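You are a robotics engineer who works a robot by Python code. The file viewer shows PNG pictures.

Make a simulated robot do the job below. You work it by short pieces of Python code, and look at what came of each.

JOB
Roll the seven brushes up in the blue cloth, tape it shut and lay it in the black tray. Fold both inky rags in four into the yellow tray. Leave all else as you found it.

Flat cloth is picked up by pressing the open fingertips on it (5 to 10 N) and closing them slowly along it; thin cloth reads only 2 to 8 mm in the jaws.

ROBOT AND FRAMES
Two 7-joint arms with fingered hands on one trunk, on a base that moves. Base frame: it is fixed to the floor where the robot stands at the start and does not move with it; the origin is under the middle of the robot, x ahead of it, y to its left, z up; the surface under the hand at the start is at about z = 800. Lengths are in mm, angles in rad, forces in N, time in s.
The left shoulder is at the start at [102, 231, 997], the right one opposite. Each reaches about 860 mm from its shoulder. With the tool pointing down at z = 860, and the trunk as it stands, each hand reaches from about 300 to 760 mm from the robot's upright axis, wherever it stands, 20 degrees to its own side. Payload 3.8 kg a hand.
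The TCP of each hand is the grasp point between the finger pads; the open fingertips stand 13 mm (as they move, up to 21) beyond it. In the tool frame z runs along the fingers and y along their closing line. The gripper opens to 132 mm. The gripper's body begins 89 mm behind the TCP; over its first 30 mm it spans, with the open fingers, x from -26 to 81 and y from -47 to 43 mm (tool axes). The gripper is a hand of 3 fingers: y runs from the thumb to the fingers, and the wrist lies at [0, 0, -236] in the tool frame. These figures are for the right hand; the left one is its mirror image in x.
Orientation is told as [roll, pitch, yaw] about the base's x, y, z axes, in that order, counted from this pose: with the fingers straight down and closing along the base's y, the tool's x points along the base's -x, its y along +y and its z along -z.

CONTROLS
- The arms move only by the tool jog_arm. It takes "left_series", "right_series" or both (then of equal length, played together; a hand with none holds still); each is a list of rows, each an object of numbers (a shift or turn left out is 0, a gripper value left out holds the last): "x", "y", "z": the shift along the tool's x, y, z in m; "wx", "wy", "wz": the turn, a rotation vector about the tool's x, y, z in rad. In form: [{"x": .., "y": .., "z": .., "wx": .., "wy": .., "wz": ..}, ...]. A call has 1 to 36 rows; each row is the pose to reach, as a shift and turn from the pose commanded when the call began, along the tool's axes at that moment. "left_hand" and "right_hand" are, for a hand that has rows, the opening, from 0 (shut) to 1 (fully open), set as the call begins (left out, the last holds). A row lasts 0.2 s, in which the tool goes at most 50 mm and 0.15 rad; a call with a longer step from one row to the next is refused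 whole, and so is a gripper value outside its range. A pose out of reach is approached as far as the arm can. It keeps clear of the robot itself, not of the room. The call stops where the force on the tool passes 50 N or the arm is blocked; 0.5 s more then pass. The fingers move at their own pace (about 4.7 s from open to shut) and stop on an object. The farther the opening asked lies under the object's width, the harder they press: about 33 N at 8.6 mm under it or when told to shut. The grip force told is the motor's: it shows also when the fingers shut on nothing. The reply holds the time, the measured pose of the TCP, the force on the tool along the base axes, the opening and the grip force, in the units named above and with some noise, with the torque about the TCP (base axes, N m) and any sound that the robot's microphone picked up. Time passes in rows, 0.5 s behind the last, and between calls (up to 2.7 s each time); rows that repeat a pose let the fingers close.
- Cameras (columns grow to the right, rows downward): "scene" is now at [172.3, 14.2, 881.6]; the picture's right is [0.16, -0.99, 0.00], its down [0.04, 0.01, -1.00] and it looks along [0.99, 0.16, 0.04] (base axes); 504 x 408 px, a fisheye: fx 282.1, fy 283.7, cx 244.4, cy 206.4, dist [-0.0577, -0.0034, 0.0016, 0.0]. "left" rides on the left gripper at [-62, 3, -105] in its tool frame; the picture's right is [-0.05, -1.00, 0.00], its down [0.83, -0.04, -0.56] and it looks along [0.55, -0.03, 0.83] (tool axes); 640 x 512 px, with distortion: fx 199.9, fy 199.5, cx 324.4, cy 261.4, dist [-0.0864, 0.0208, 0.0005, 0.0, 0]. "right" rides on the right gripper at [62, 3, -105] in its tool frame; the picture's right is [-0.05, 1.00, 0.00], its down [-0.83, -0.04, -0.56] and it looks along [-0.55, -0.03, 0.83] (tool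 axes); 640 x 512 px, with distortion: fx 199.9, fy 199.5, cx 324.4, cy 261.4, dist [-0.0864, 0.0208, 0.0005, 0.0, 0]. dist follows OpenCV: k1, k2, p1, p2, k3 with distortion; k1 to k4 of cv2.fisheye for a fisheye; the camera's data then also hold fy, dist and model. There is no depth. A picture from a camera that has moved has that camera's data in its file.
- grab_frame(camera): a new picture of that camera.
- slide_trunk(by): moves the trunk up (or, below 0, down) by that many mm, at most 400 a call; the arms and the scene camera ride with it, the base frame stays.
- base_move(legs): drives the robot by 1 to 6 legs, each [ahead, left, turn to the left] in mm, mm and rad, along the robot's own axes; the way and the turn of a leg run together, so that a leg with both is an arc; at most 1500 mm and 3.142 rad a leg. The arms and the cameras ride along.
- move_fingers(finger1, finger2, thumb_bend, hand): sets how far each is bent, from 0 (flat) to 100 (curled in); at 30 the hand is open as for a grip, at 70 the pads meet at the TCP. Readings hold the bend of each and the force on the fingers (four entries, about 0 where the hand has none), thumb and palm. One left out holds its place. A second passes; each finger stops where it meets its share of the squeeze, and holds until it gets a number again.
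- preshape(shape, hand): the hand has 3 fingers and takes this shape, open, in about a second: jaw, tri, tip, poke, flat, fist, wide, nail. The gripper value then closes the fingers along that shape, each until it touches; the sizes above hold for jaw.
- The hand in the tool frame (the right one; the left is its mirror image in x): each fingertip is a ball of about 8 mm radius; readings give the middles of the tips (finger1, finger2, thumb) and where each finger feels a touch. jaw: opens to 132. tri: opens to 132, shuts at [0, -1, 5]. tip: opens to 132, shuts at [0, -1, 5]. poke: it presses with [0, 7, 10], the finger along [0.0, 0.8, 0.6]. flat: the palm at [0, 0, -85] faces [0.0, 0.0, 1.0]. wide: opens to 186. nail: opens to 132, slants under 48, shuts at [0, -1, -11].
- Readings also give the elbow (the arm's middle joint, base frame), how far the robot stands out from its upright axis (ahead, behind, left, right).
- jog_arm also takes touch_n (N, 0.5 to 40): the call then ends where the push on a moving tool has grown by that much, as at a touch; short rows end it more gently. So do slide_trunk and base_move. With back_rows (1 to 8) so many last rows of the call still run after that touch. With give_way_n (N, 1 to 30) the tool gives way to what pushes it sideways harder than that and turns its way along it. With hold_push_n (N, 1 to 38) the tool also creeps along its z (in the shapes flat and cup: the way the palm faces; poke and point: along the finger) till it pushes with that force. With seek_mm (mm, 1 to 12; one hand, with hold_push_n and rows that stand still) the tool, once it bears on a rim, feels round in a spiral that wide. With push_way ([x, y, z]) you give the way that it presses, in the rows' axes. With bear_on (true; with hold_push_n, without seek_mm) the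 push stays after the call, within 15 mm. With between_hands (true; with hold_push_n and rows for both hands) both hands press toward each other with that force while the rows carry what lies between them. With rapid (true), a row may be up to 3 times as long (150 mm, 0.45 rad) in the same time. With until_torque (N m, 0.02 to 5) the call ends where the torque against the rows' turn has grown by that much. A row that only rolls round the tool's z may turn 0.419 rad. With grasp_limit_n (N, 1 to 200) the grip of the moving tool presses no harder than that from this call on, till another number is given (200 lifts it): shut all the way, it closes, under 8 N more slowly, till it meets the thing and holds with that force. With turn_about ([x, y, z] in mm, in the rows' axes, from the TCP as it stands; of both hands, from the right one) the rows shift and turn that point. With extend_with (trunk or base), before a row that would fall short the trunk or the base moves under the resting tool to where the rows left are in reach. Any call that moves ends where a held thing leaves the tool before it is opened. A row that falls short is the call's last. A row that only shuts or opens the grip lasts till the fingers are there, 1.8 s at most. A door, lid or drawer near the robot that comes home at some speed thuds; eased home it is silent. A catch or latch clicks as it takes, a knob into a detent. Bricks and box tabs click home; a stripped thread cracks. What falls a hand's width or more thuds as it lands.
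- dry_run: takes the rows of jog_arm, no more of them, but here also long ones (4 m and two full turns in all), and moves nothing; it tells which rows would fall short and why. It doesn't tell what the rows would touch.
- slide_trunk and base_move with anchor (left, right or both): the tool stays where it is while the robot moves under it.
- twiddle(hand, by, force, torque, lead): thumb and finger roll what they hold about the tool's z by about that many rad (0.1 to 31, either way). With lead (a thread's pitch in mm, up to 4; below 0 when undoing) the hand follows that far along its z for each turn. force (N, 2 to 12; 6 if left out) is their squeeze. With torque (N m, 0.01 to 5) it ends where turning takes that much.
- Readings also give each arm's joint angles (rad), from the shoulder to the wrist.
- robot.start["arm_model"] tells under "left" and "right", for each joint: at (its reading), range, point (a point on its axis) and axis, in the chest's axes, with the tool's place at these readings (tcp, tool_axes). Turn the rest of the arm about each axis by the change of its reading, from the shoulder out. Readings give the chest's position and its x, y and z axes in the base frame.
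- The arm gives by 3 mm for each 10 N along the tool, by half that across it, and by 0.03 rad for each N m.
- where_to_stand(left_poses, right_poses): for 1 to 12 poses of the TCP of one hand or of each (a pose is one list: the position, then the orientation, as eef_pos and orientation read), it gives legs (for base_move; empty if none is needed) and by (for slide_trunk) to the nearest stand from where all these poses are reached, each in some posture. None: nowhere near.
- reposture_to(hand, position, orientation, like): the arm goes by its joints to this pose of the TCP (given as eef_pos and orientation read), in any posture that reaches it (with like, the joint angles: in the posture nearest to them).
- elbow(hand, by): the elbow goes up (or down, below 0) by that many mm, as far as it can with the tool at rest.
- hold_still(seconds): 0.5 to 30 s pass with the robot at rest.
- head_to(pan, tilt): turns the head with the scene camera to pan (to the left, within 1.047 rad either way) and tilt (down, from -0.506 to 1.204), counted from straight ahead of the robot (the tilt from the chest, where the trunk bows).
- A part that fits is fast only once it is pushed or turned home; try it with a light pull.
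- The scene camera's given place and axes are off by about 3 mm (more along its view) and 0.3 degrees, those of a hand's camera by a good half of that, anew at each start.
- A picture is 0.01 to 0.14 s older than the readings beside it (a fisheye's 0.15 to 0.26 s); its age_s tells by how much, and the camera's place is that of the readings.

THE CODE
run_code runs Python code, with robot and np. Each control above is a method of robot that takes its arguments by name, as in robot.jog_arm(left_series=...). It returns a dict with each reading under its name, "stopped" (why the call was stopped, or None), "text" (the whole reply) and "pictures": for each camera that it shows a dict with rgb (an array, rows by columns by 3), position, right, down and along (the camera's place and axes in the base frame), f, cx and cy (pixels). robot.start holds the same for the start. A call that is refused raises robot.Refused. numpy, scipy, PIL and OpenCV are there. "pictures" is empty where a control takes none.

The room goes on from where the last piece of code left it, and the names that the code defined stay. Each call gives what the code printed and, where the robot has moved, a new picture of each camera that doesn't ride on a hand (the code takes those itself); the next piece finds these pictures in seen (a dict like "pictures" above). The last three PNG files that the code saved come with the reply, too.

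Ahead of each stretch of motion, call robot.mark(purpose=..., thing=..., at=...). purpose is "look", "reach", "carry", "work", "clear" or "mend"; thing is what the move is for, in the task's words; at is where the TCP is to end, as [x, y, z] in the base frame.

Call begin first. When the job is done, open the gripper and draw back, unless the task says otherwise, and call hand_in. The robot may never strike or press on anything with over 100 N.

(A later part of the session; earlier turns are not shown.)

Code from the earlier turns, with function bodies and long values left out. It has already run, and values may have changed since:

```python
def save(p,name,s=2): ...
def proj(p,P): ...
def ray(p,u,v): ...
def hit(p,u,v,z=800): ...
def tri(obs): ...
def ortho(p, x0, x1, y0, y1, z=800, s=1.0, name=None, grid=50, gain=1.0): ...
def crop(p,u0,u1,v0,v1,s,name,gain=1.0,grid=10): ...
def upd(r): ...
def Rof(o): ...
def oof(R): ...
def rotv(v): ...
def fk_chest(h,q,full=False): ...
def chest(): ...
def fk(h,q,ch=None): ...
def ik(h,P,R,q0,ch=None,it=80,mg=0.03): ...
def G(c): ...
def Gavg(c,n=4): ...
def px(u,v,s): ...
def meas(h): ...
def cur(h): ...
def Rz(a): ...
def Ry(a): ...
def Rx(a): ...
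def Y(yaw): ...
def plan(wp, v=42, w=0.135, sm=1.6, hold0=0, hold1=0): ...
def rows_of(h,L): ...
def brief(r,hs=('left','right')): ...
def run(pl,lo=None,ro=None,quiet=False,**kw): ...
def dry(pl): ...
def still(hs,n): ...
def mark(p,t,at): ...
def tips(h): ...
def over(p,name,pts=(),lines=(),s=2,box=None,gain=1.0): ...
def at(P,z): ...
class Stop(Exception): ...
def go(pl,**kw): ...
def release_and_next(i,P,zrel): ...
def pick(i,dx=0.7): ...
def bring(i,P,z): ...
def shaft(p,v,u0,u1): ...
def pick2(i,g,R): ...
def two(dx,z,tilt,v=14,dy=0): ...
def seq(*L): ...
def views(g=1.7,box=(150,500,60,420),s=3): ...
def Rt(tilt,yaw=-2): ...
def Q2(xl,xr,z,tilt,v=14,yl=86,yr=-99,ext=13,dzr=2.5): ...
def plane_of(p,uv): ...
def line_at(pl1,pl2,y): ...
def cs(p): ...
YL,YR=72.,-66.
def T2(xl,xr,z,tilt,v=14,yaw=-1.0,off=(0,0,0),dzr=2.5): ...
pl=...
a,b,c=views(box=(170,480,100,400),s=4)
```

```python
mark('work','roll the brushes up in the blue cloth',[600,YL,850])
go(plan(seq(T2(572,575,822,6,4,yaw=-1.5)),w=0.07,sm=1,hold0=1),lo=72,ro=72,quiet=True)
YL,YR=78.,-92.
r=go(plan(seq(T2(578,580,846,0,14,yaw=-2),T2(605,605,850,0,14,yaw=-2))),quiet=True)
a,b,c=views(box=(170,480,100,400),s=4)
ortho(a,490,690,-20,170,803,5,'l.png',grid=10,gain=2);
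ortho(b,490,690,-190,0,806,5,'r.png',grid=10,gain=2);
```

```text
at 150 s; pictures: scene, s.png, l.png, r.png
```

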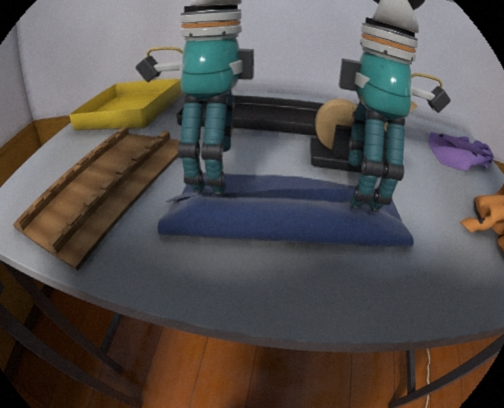

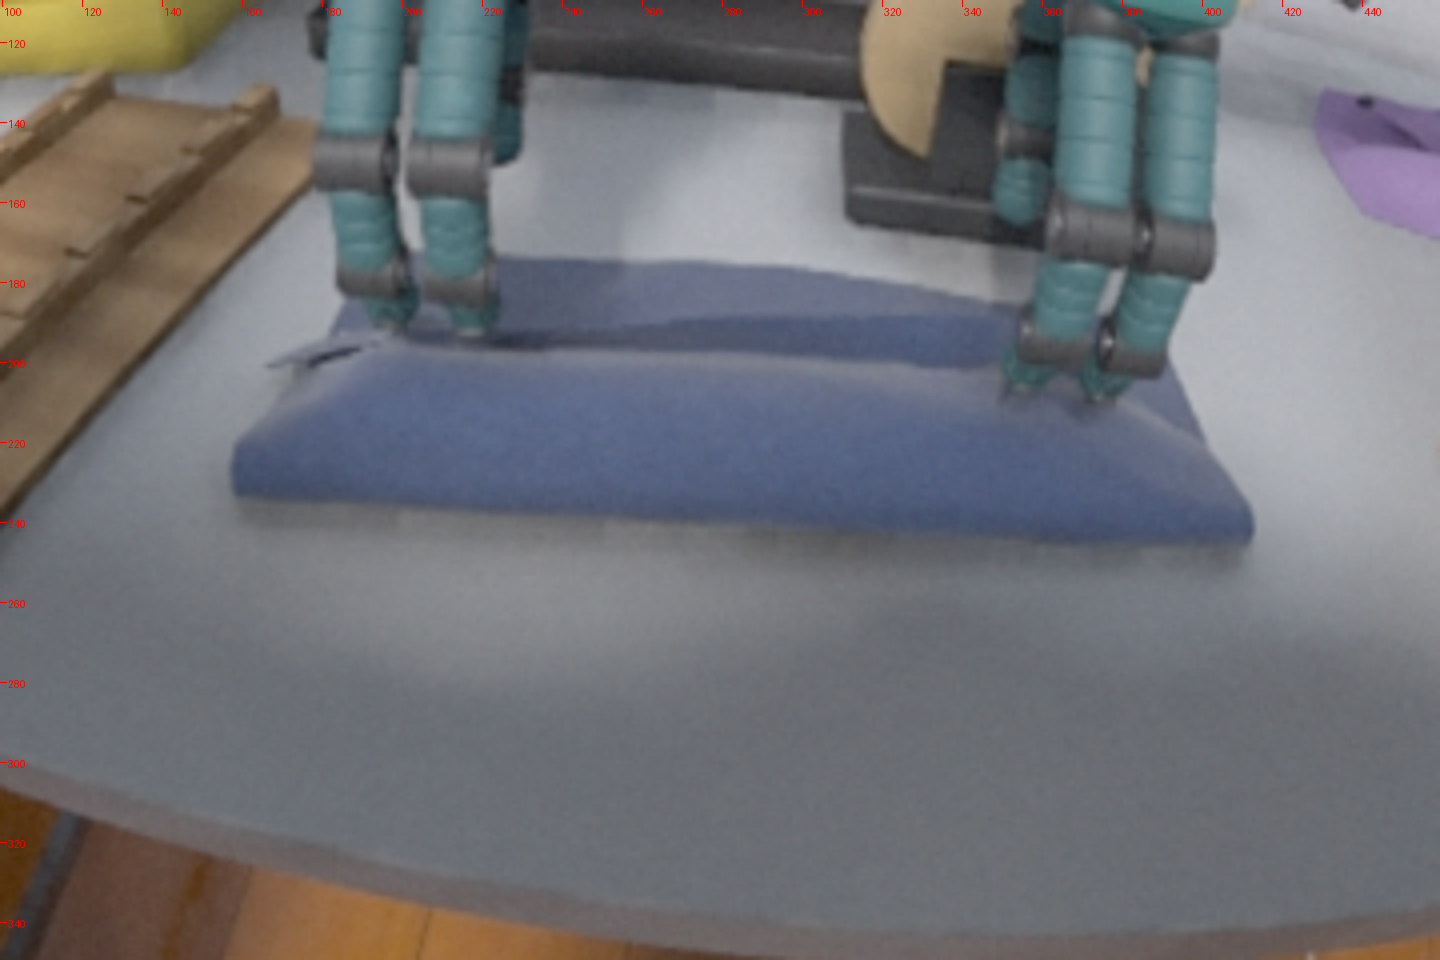

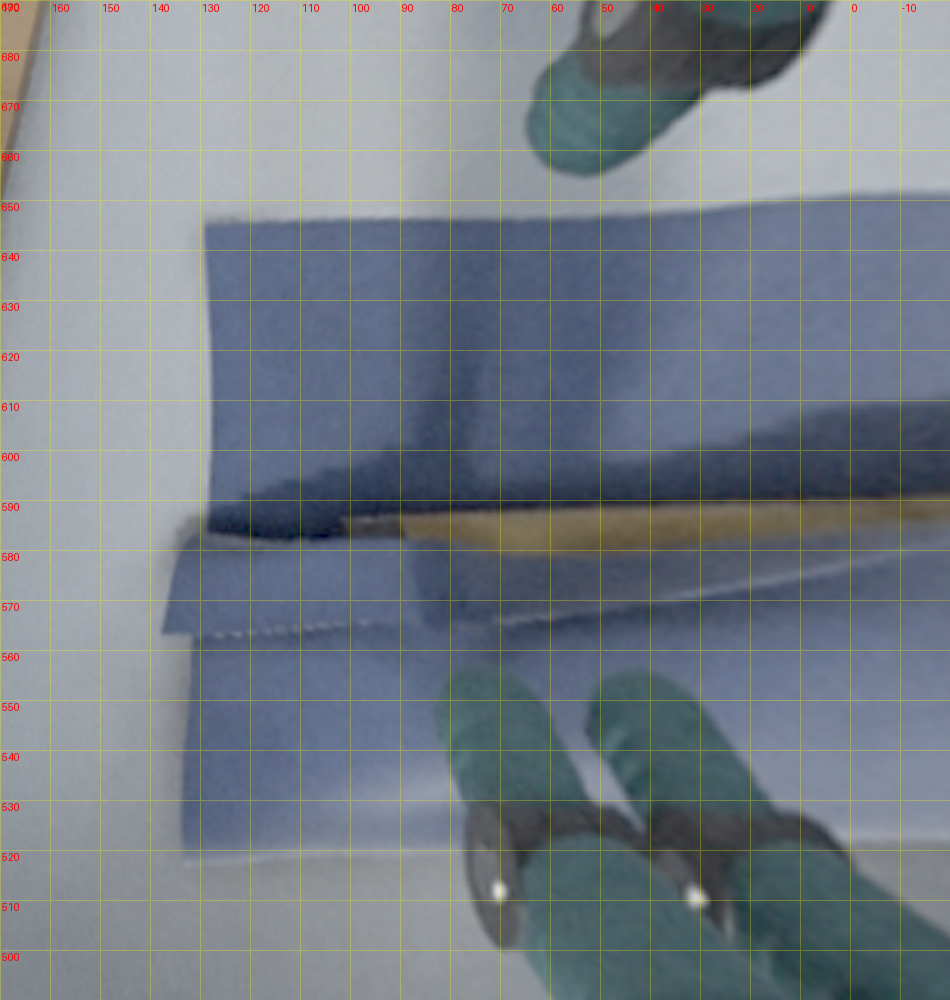

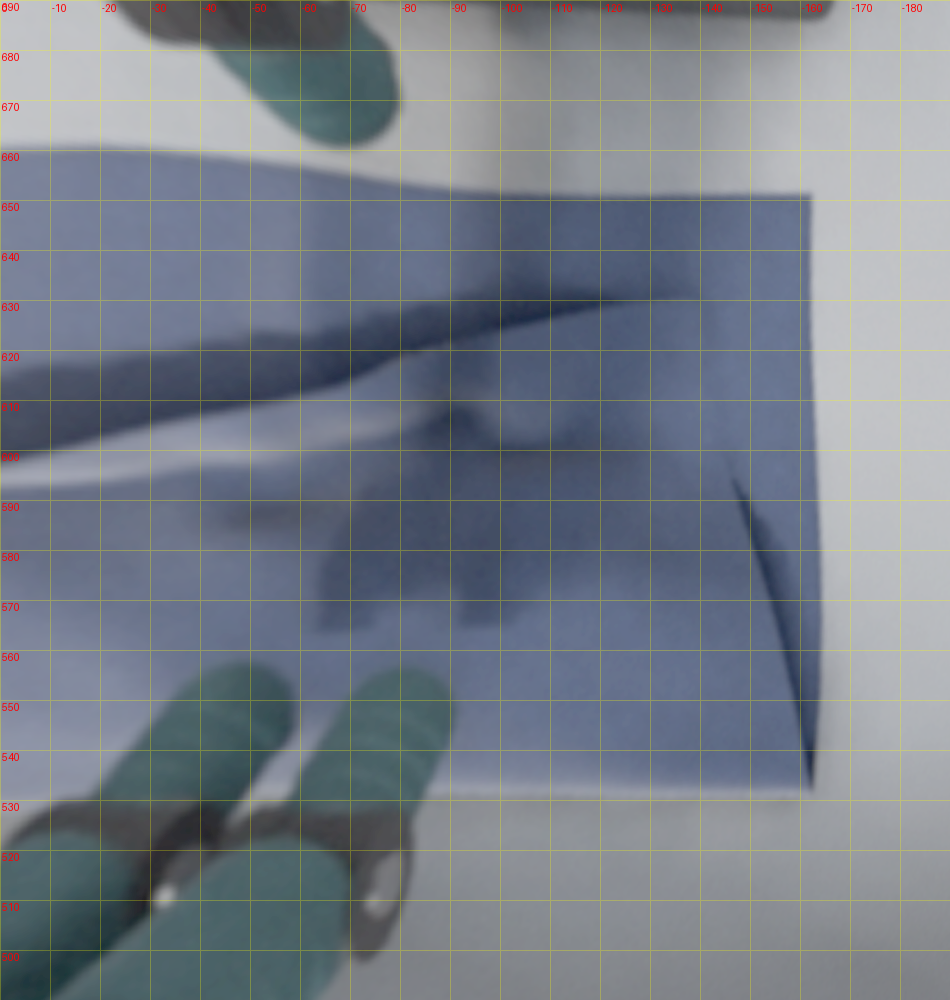

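```python
a=Gavg('left',6); b=Gavg('right',6); c=Gavg('scene',6)
crop(c,150,420,165,255,6,'s.png',1.7)
crop(a,230,420,130,420,5,'l.png',1.9)
crop(b,230,420,130,420,5,'r.png',1.9)
print(a['position'],b['position'])
```

```text
[604.2 138.7 955.5] [ 599.5 -154.4  958.9]
at 150 s; pictures: s.png, l.png, r.png
```

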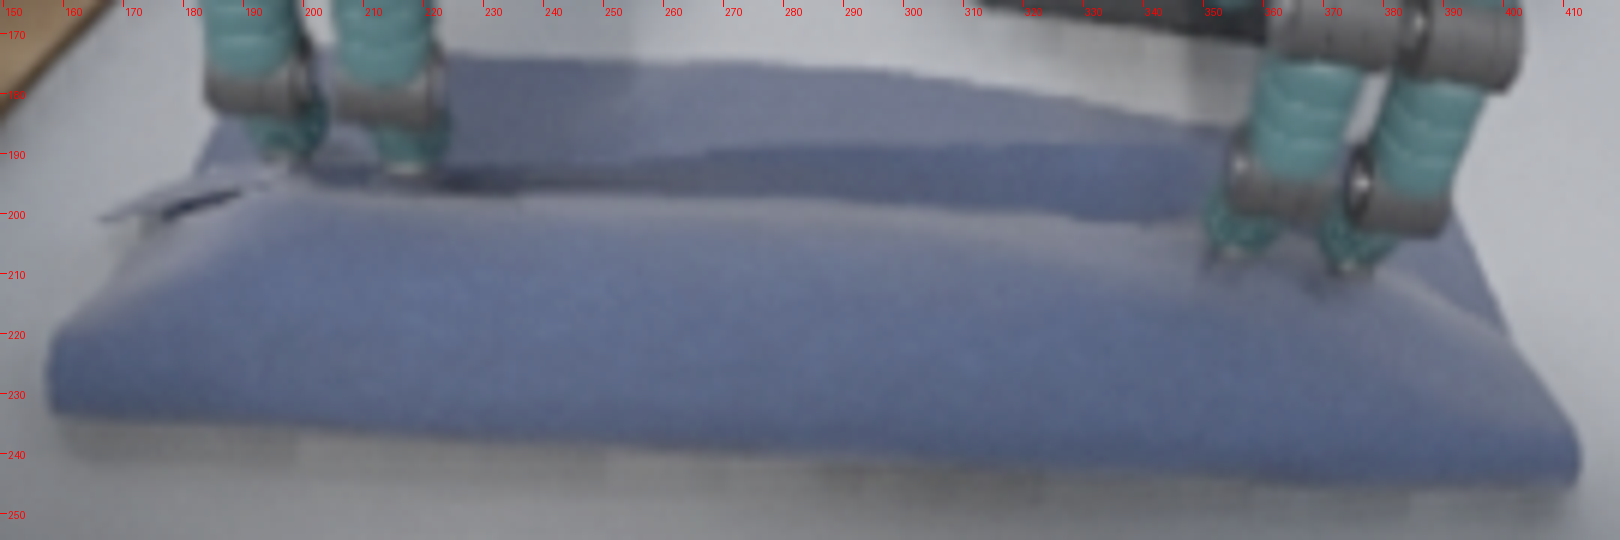

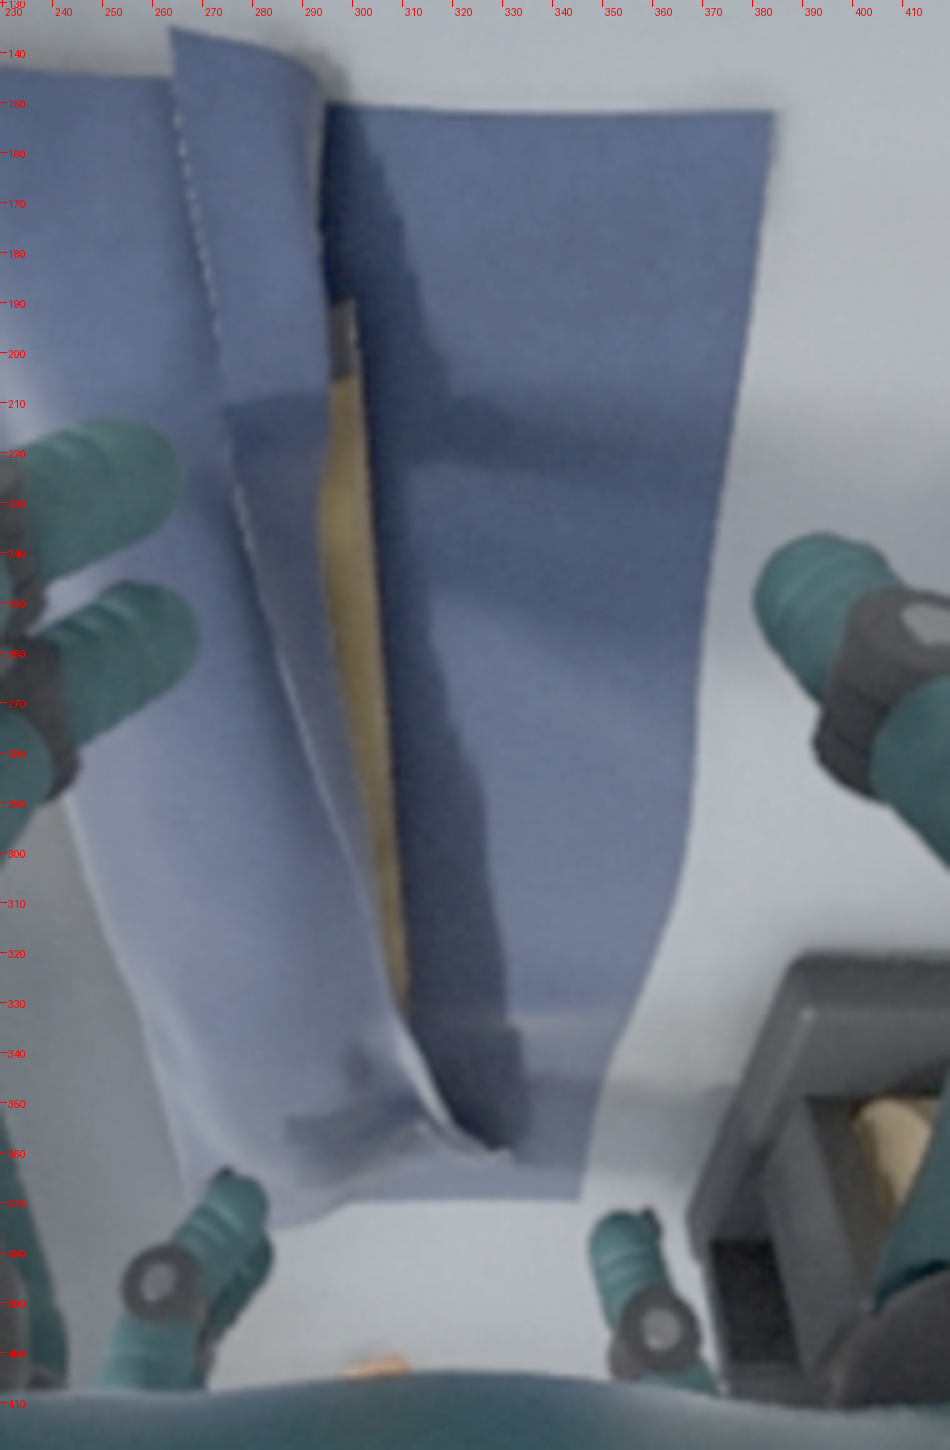

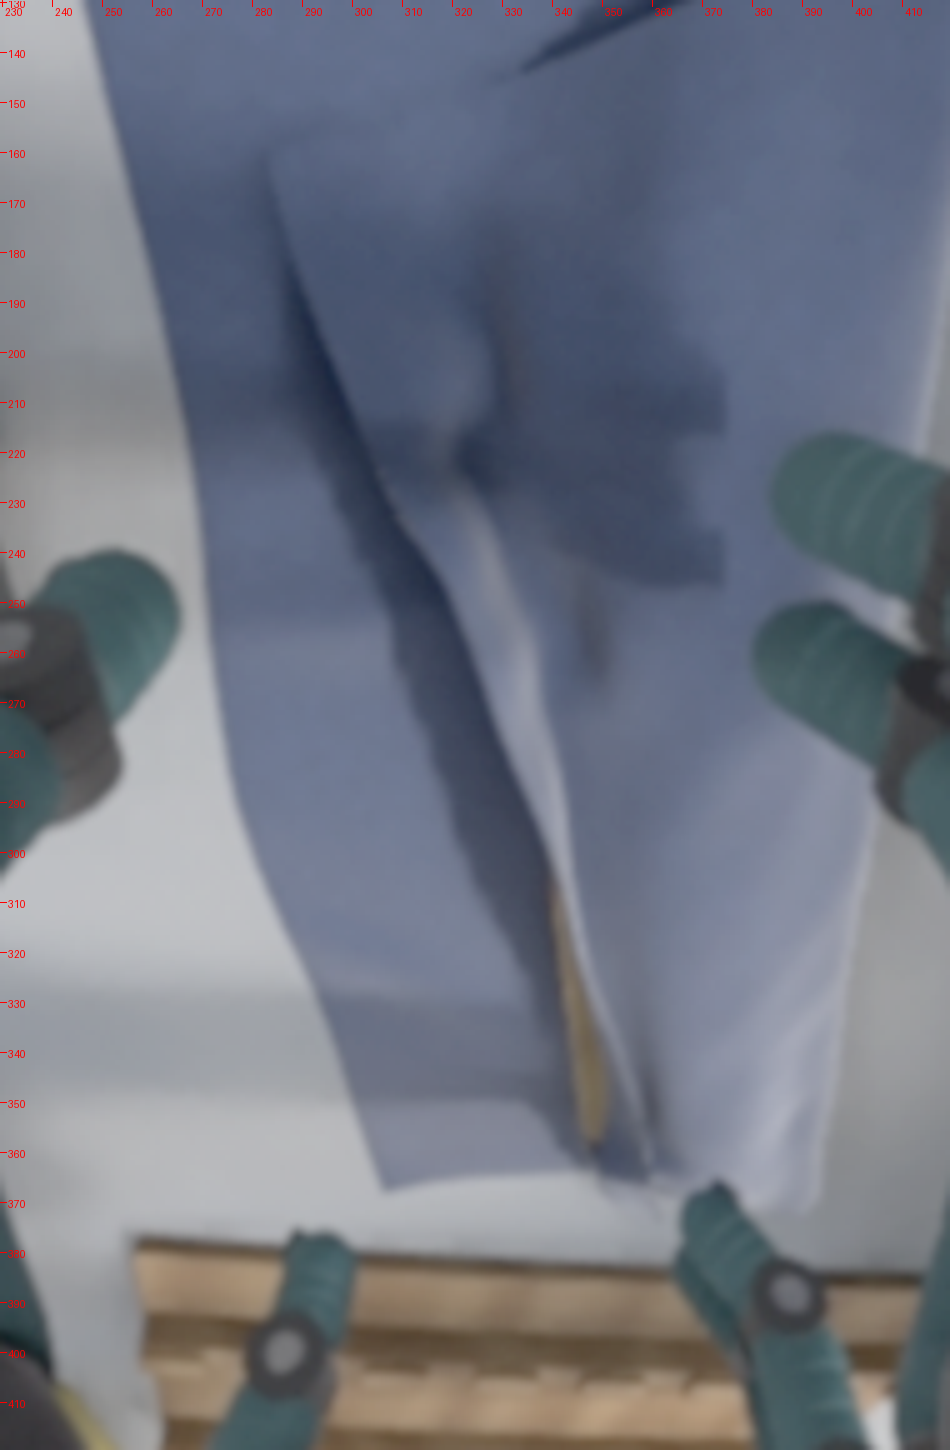

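```python
def curve_tri(p1,pts1,p2,curve2,z0=795,z1=880):
    C=np.array(curve2,float); t=np.linspace(0,len(C)-1,400); Cd=np.stack([np.interp(t,np.arange(len(C)),C[:,k]) for k in(0,1)],1)
    out=[]
    for u,v in pts1:
        d=ray(p1,u,v); zs=np.linspace(z0,z1,341); P=p1['position']+np.outer((zs-p1['position'][2])/d[2],d)
        uv=proj(p2,P); D=np.linalg.norm(uv[:,None]-Cd[None],axis=2).min(1); k=D.argmin(); out.append(np.r_[P[k],D[k]])
    return np.array(out).round(1)
sp=[(166,200.5),(185,194),(200,192),(225,192),(255,191),(280,189),(310,188.5),(340,188.5)]
lc=[(263.5,135),(266,160),(271,190),(277,228),(284,258),(292,280),(302,303),(311,335),(320,354),(330,360)]
rc=[(283,160),(288,185),(300,212),(310,233),(320,252),(330,279),(340,303),(348,330),(358,358),(361,373)]
print(curve_tri(cs(c),sp,a,lc)); print(curve_tri(cs(c),sp,b,rc))
# top silhouette
for u,v in[(225,197),(280,198),(330,201)]: print(hit(cs(c),u,v,801).round(), hit(cs(c),u,v,823).round())
```

```text
[[ 5.661e+02  1.369e+02  8.132e+02  1.000e-01]
 [ 5.694e+02  1.114e+02  8.230e+02  3.000e-01]
 [ 5.712e+02  9.270e+01  8.262e+02  3.000e-01]
 [ 5.739e+02  6.310e+01  8.268e+02  2.000e-01]
 [ 5.805e+02  2.860e+01  8.262e+02  1.000e-01]
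 [ 5.877e+02 -6.000e-01  8.265e+02  2.000e-01]
 [ 5.933e+02 -3.720e+01  8.268e+02  1.000e-01]
 [ 6.029e+02 -7.750e+01  8.238e+02  2.000e-01]]
[[ 5.729e+02  1.404e+02  8.072e+02  1.000e-01]
 [ 5.754e+02  1.138e+02  8.180e+02  1.000e-01]
 [ 5.776e+02  9.480e+01  8.210e+02  2.000e-01]
 [ 5.835e+02  6.510e+01  8.190e+02  1.000e-01]
 [ 5.907e+02  2.940e+01  8.182e+02  1.000e-01]
 [ 5.952e+02 -9.000e-01  8.208e+02  2.000e-01]
 [ 6.046e+02 -3.920e+01  8.182e+02  1.000e-01]
 [ 6.162e+02 -8.170e+01  8.140e+02  1.000e-01]]
[596.  68. 801.] [569.  62. 823.]
[602.  -2. 801.] [575.  -1. 823.]
[604. -69. 801.] [577. -61. 823.]
at 150 s; pictures: none, as the robot has not moved
```

```python
def PC(x,y,z,tilt,v=14,yaw=0,ext=5):
    R=Rt(tilt,yaw); return (np.array([x,y,z],float)-ext*R[:,2],R,v)
mark('mend','the near flap of the blue cloth',[576,123,819])
pl=plan({'left':[PC(580,118,845,0,8),PC(576,123,832,0,8),PC(576,123,814.5,0,8),PC(576,123,814.5,0,8)],
         'right':[PC(612,-80,848,10,8,yaw=6),PC(614,-78,838,20,8,yaw=6),PC(613,-78,824,20,8,yaw=6),PC(602,-78,823.5,20,6,yaw=6)]},hold0=3,w=0.08,sm=1.2)
dry(pl)
r=go(pl,lo=26,ro=17,grasp_limit_n=20)
a,b,c=views(box=(190,450,130,400),s=4,g=1.9)
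```

```text
dry 17 rows: every row is in reach
left fingertips at the last pose, as now bent (base frame): [[533.0, 135.0, 815.0], [533.0, 111.0, 815.0], [621.0, 123.0, 816.0]]
right fingertips at the last pose, as now bent (base frame): [[562.0, -94.0, 840.0], [560.0, -71.0, 840.0], [645.0, -74.0, 810.0]]
t 155.1 stopped: None
  left [575.9, 123.1, 820.3] [-0.1 -0.2 90.4] F [-0.4, -0.1, -0.1] w 26.8 grip 0.0 tips [[-11.6, 21.1, 4.3], [12.2, 21.1, 5.0], [0.1, -22.5, 4.0]] q [1.854, 0.768, -2.028, 1.735, -1.426, 0.876, 1.237]
  right [604.3, -78.2, 829.2] [19.8 -0.1 96. ] F [-0.1, 0.1, 0.4] w 16.5 grip 0.1 tips [[12.0, 17.4, 4.8], [-11.6, 17.3, 5.1], [0.0, -17.3, 3.7]] q [1.634, 0.504, -1.67, 1.082, 1.969, -1.436, -2.424]
  >> left joints allow a turn about the tool's z of: [4.189, -2.094]
  >> right joints allow a turn about the tool's z of: [5.76, -0.524]
at 156 s; pictures: scene, l.png, r.png, s.png
```

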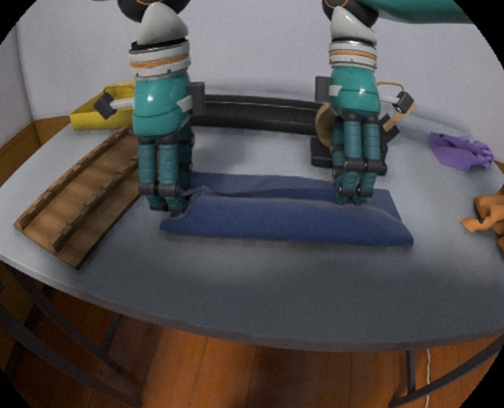

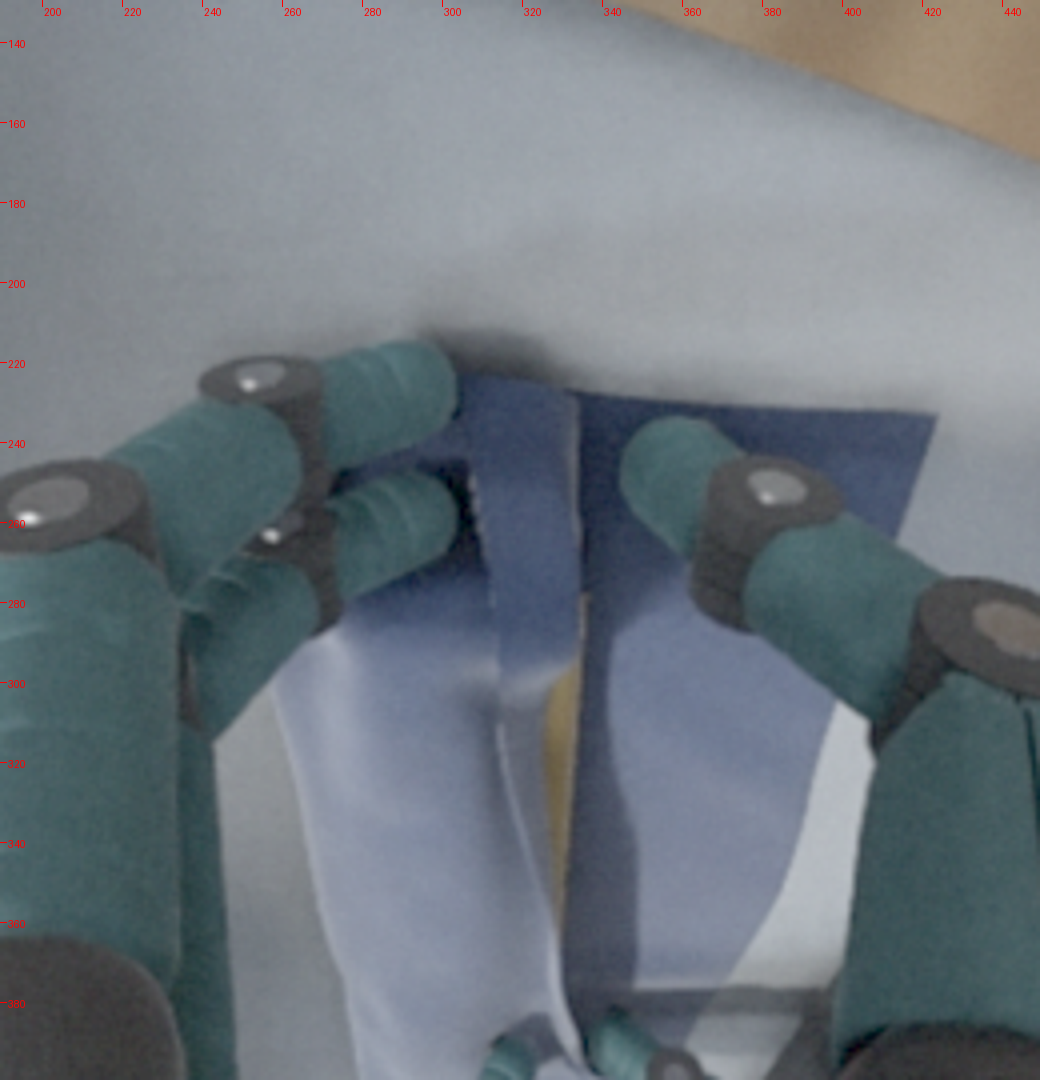

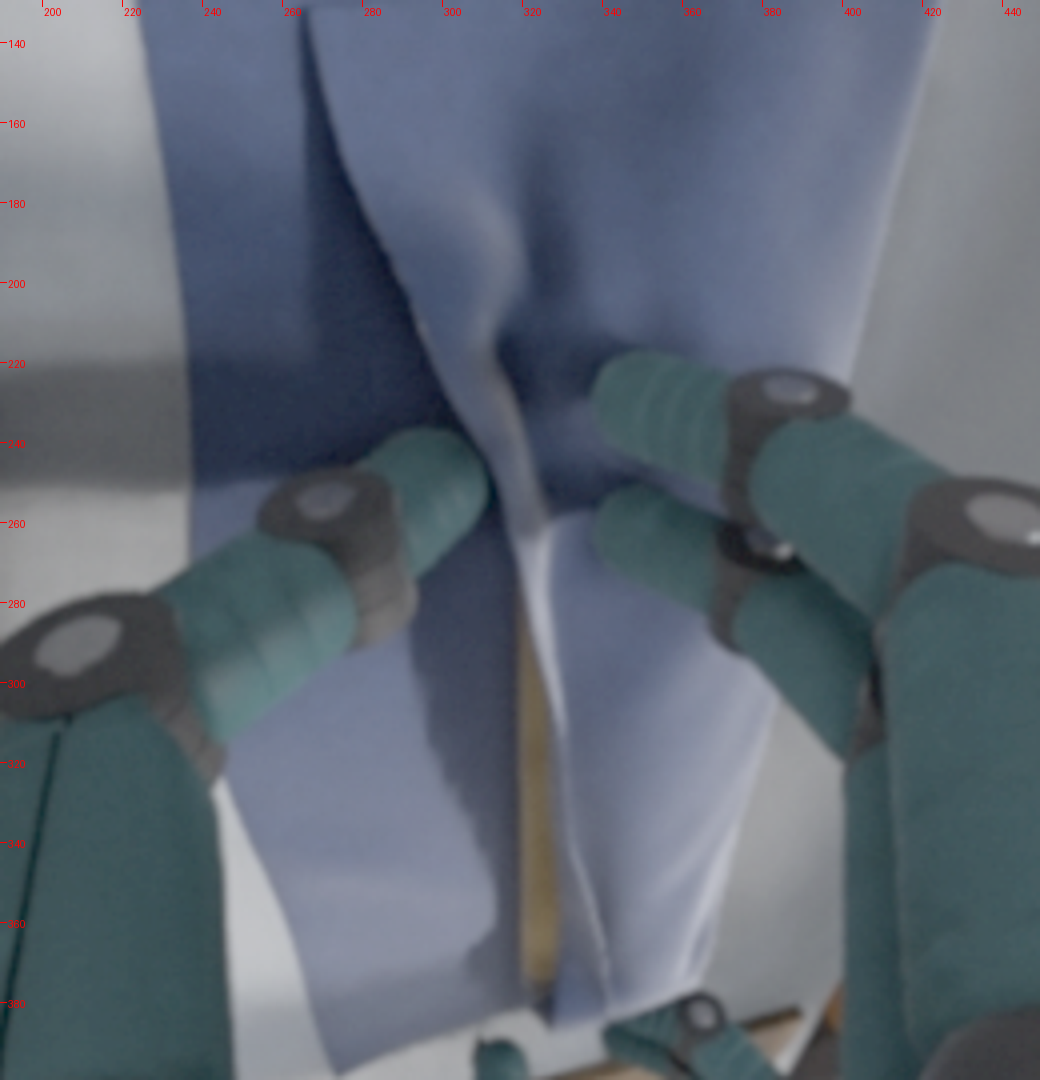

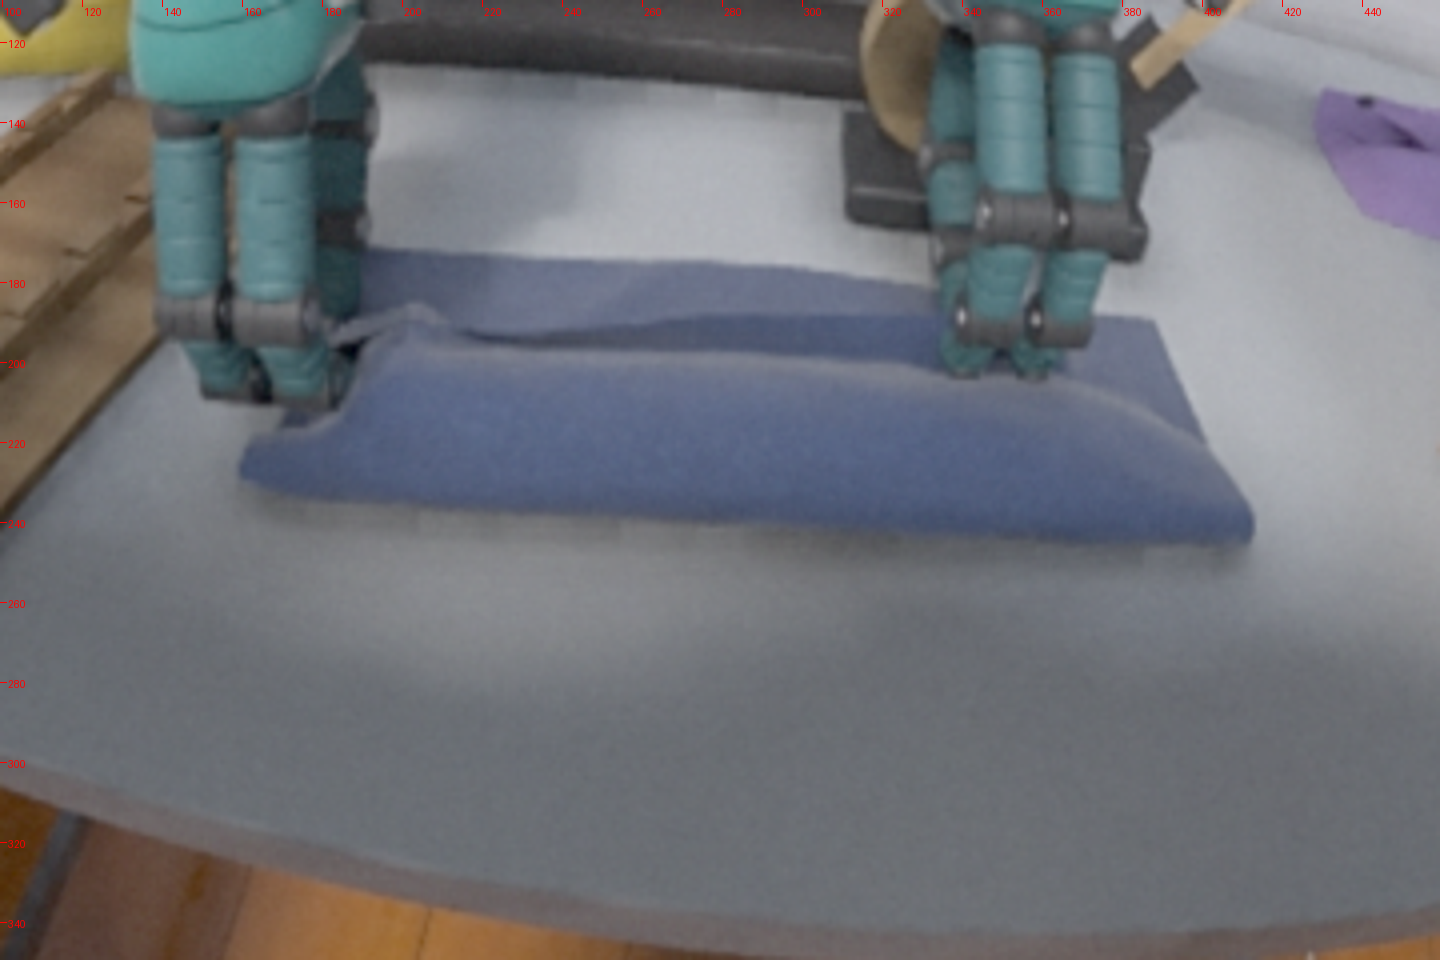

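```python
mark('mend','the near flap of the blue cloth',[574,120,817])
go(plan({'left':[PC(574,120,812,0,6)],'right':[PC(602.5,-78,822.5,20,6,yaw=6)]},sm=0.5),quiet=True)
r=go(still(['left','right'],2),lo=0,ro=0,grasp_limit_n=20)
mark('mend','the near flap of the blue cloth',[560,116,855])
r=go(plan({'left':[PC(570,120,832,0,12),PC(558,117,852,-4,12)],'right':[PC(596,-78,842,16,12,yaw=4),PC(578,-78,866,6,12,yaw=2)]}))
a,b,c=views(box=(170,480,100,400),s=4,g=1.9)
```

```text
t 159.1 stopped: None
  left [573.5, 119.7, 817.3] [-0.1 -0.2 90.4] F [-0.5, -0.1, 0.1] w 0.0 grip 19.6 tips [[-12.4, 1.4, 4.4], [12.3, 6.1, 6.4], [-0.1, -2.6, 4.1]] q [1.85, 0.756, -2.03, 1.735, -1.435, 0.873, 1.253]
  right [604.5, -78.1, 828.5] [19.8 -0.1 96. ] F [-0.1, 0.1, 0.7] w 0.0 grip 20.4 tips [[12.5, 3.2, 6.2], [-11.7, 3.3, 6.1], [-0.3, -6.0, 4.2]] q [1.634, 0.503, -1.67, 1.079, 1.969, -1.436, -2.426]
  >> left_mean force: [-0.5, 0.03, 0.25]
  >> right_mean force: [-0.16, 0.08, 0.54]
  >> left joints allow a turn about the tool's z of: [4.189, -2.094]
  >> right joints allow a turn about the tool's z of: [5.76, -0.524]
t 160.8 stopped: None
  left [557.4, 117.2, 856.8] [-3.9 -0.2 90.2] F [-0.5, 0.0, -0.5] w 0.0 grip 20.5 tips [[-12.4, 1.4, 4.4], [12.3, 6.1, 6.4], [-0.1, -2.6, 4.1]] q [1.953, 0.82, -2.035, 1.906, -1.52, 0.878, 1.403]
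  right [578.1, -77.8, 872.0] [ 6.1 -0.4 91.8] F [0.3, 0.1, -0.3] w 0.0 grip 19.8 tips [[12.5, 3.2, 6.2], [-12.1, 1.2, 5.6], [0.0, -4.2, 4.0]] q [1.78, 0.731, -1.733, 1.609, 1.819, -1.185, -2.021]
  >> left joints allow a turn about the tool's z of: [4.363, -1.571]
  >> right joints allow a turn about the tool's z of: [5.585, -0.873]
at 161 s; pictures: scene, l.png, r.png, s.png
```

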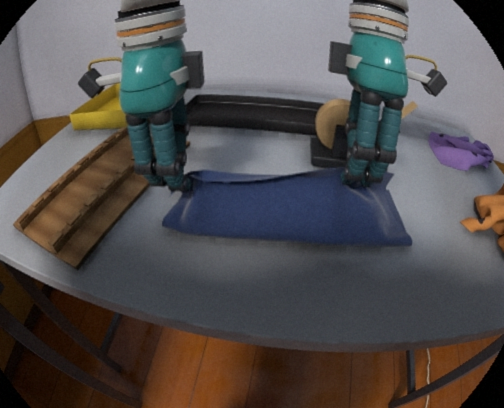

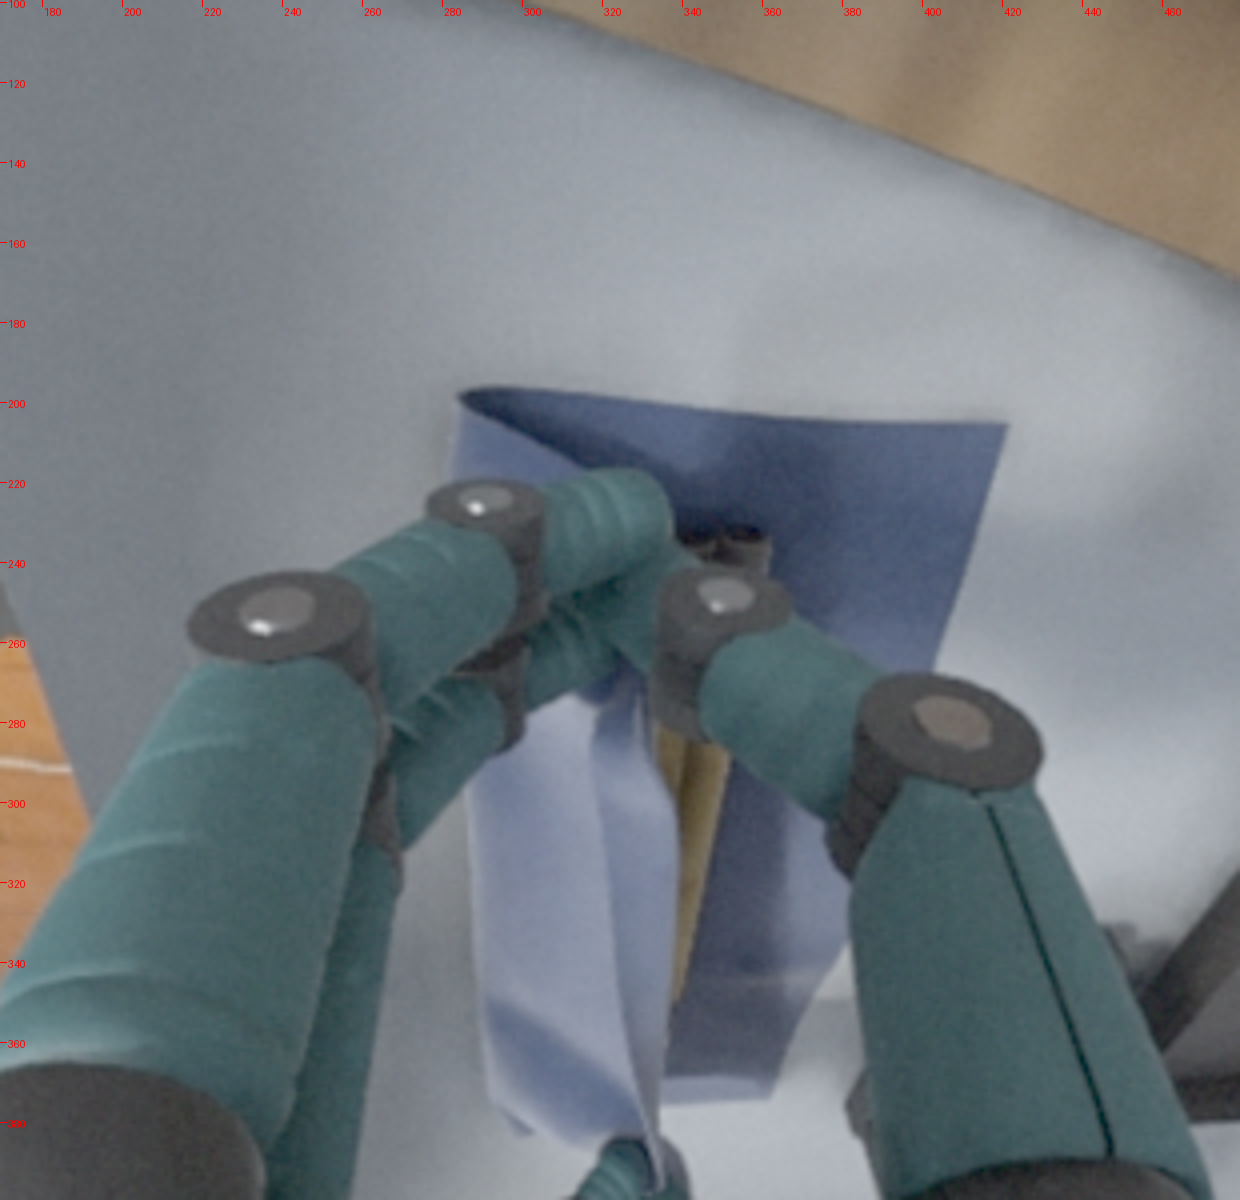

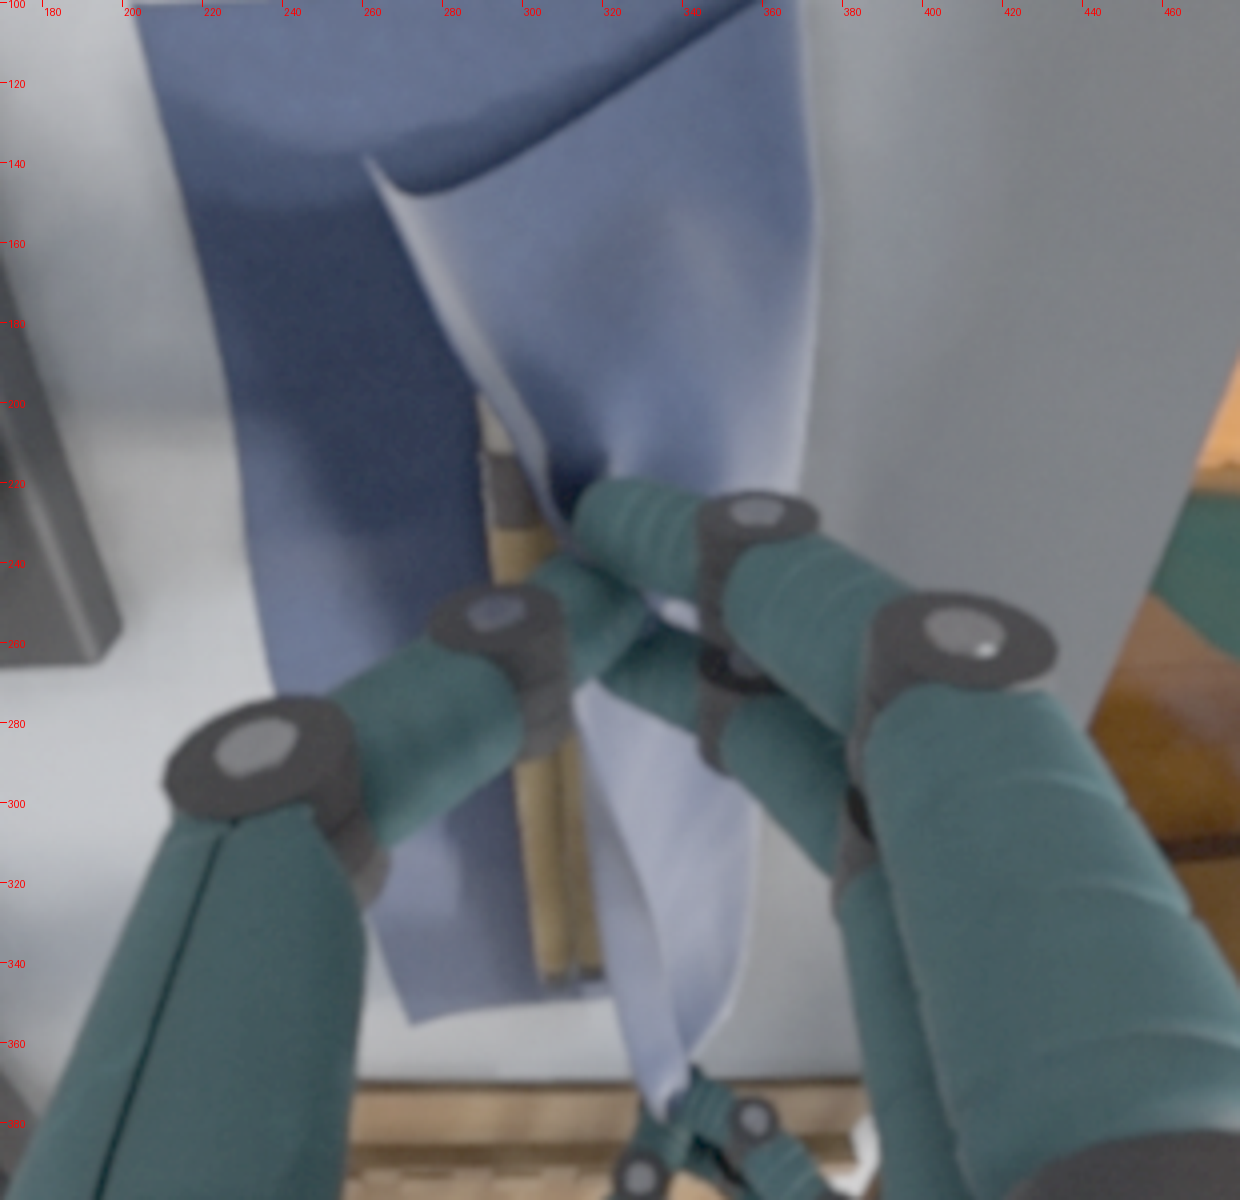

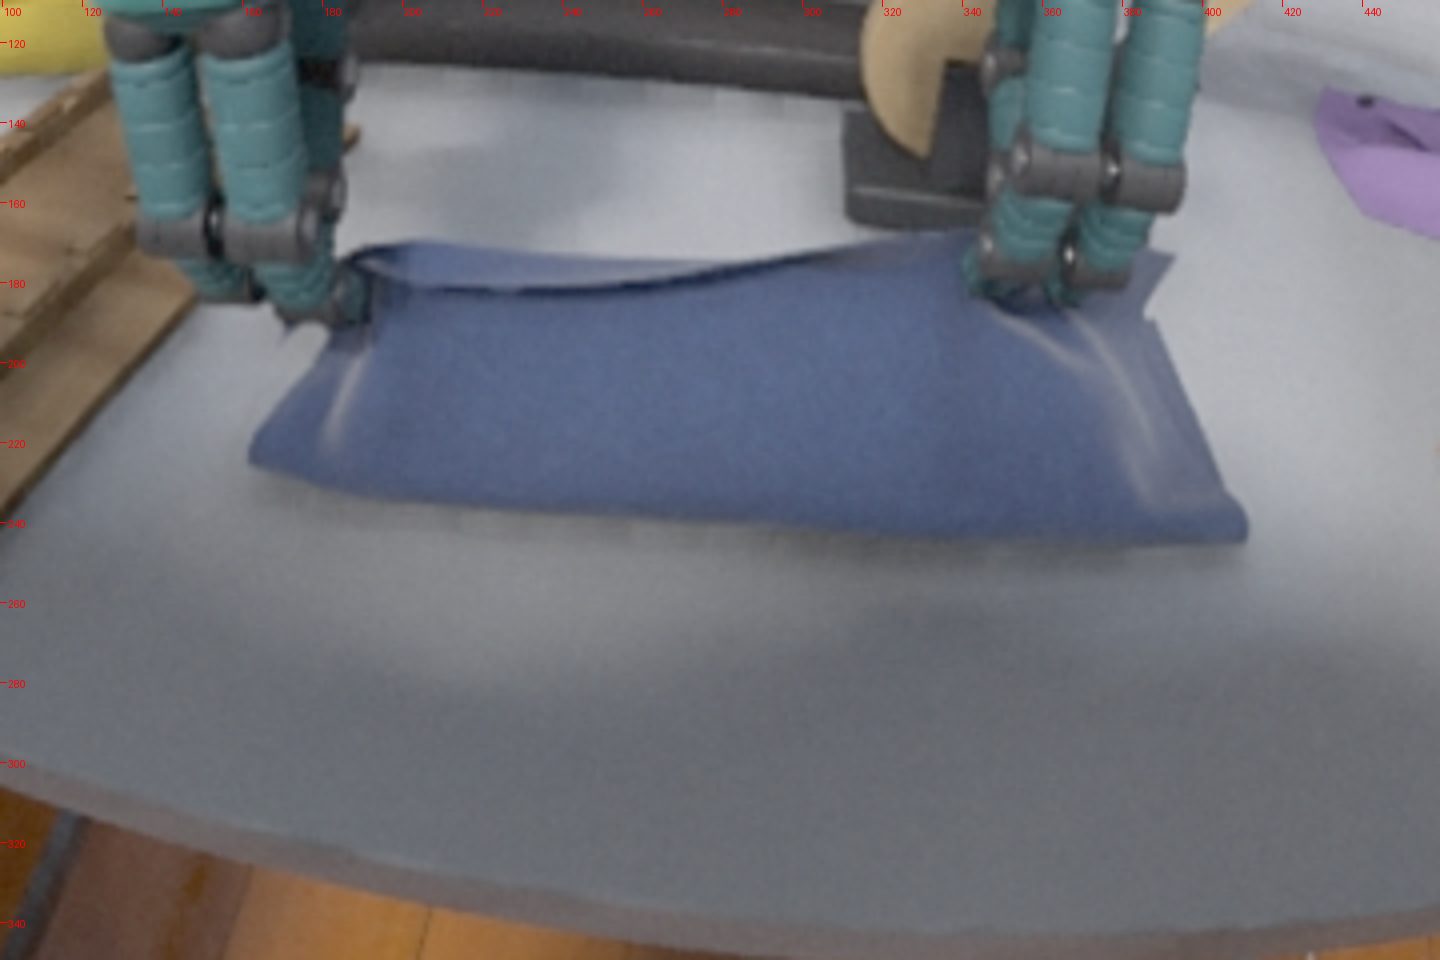

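```python
mark('mend','the near flap of the blue cloth',[452,117,817])
pl=plan({'left':[PC(527,117,872,-6,16),PC(484,117,858,-10,16),PC(458,117,826,-12,14),PC(454,117,812,-12,10)],
         'right':[PC(536,-78,892,-2,20),PC(482,-78,876,-8,20),PC(449,-78,834,-12,16),PC(444,-78,815,-12,10)]})
dry(pl)
r=go(pl)
a,b,c=views(box=(170,520,60,420),s=3,g=1.9)
```

```text
dry 13 rows: every row is in reach
left fingertips at the last pose, as now bent (base frame): [[453.0, 128.0, 813.0], [448.0, 104.0, 809.0], [457.0, 116.0, 813.0]]
right fingertips at the last pose, as now bent (base frame): [[443.0, -90.0, 814.0], [443.0, -66.0, 814.0], [448.0, -78.0, 817.0]]
t 163.9 stopped: None
  left [452.7, 116.0, 817.0] [-12.    0.2  90.4] F [-0.4, 0.0, -0.1] w 0.0 grip 19.7 tips [[-12.4, 1.4, 4.4], [12.3, 6.1, 6.4], [-0.1, -2.6, 4.1]] q [1.885, 0.756, -2.117, 2.316, -2.178, 0.956, 2.154]
  right [443.1, -78.1, 819.5] [-11.9  -0.2  90. ] F [0.5, 0.4, -0.2] w 0.0 grip 19.7 tips [[12.5, 3.2, 6.2], [-12.1, 1.2, 5.6], [0.0, -4.2, 4.0]] q [1.747, 0.703, -1.908, 2.288, 1.018, -1.14, -1.033]
  >> left joints allow a turn about the tool's z of: [5.76, -1.745]
  >> right joints allow a turn about the tool's z of: [4.712, -2.967]
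at 165 s; pictures: scene, l.png, r.png, s.png
```

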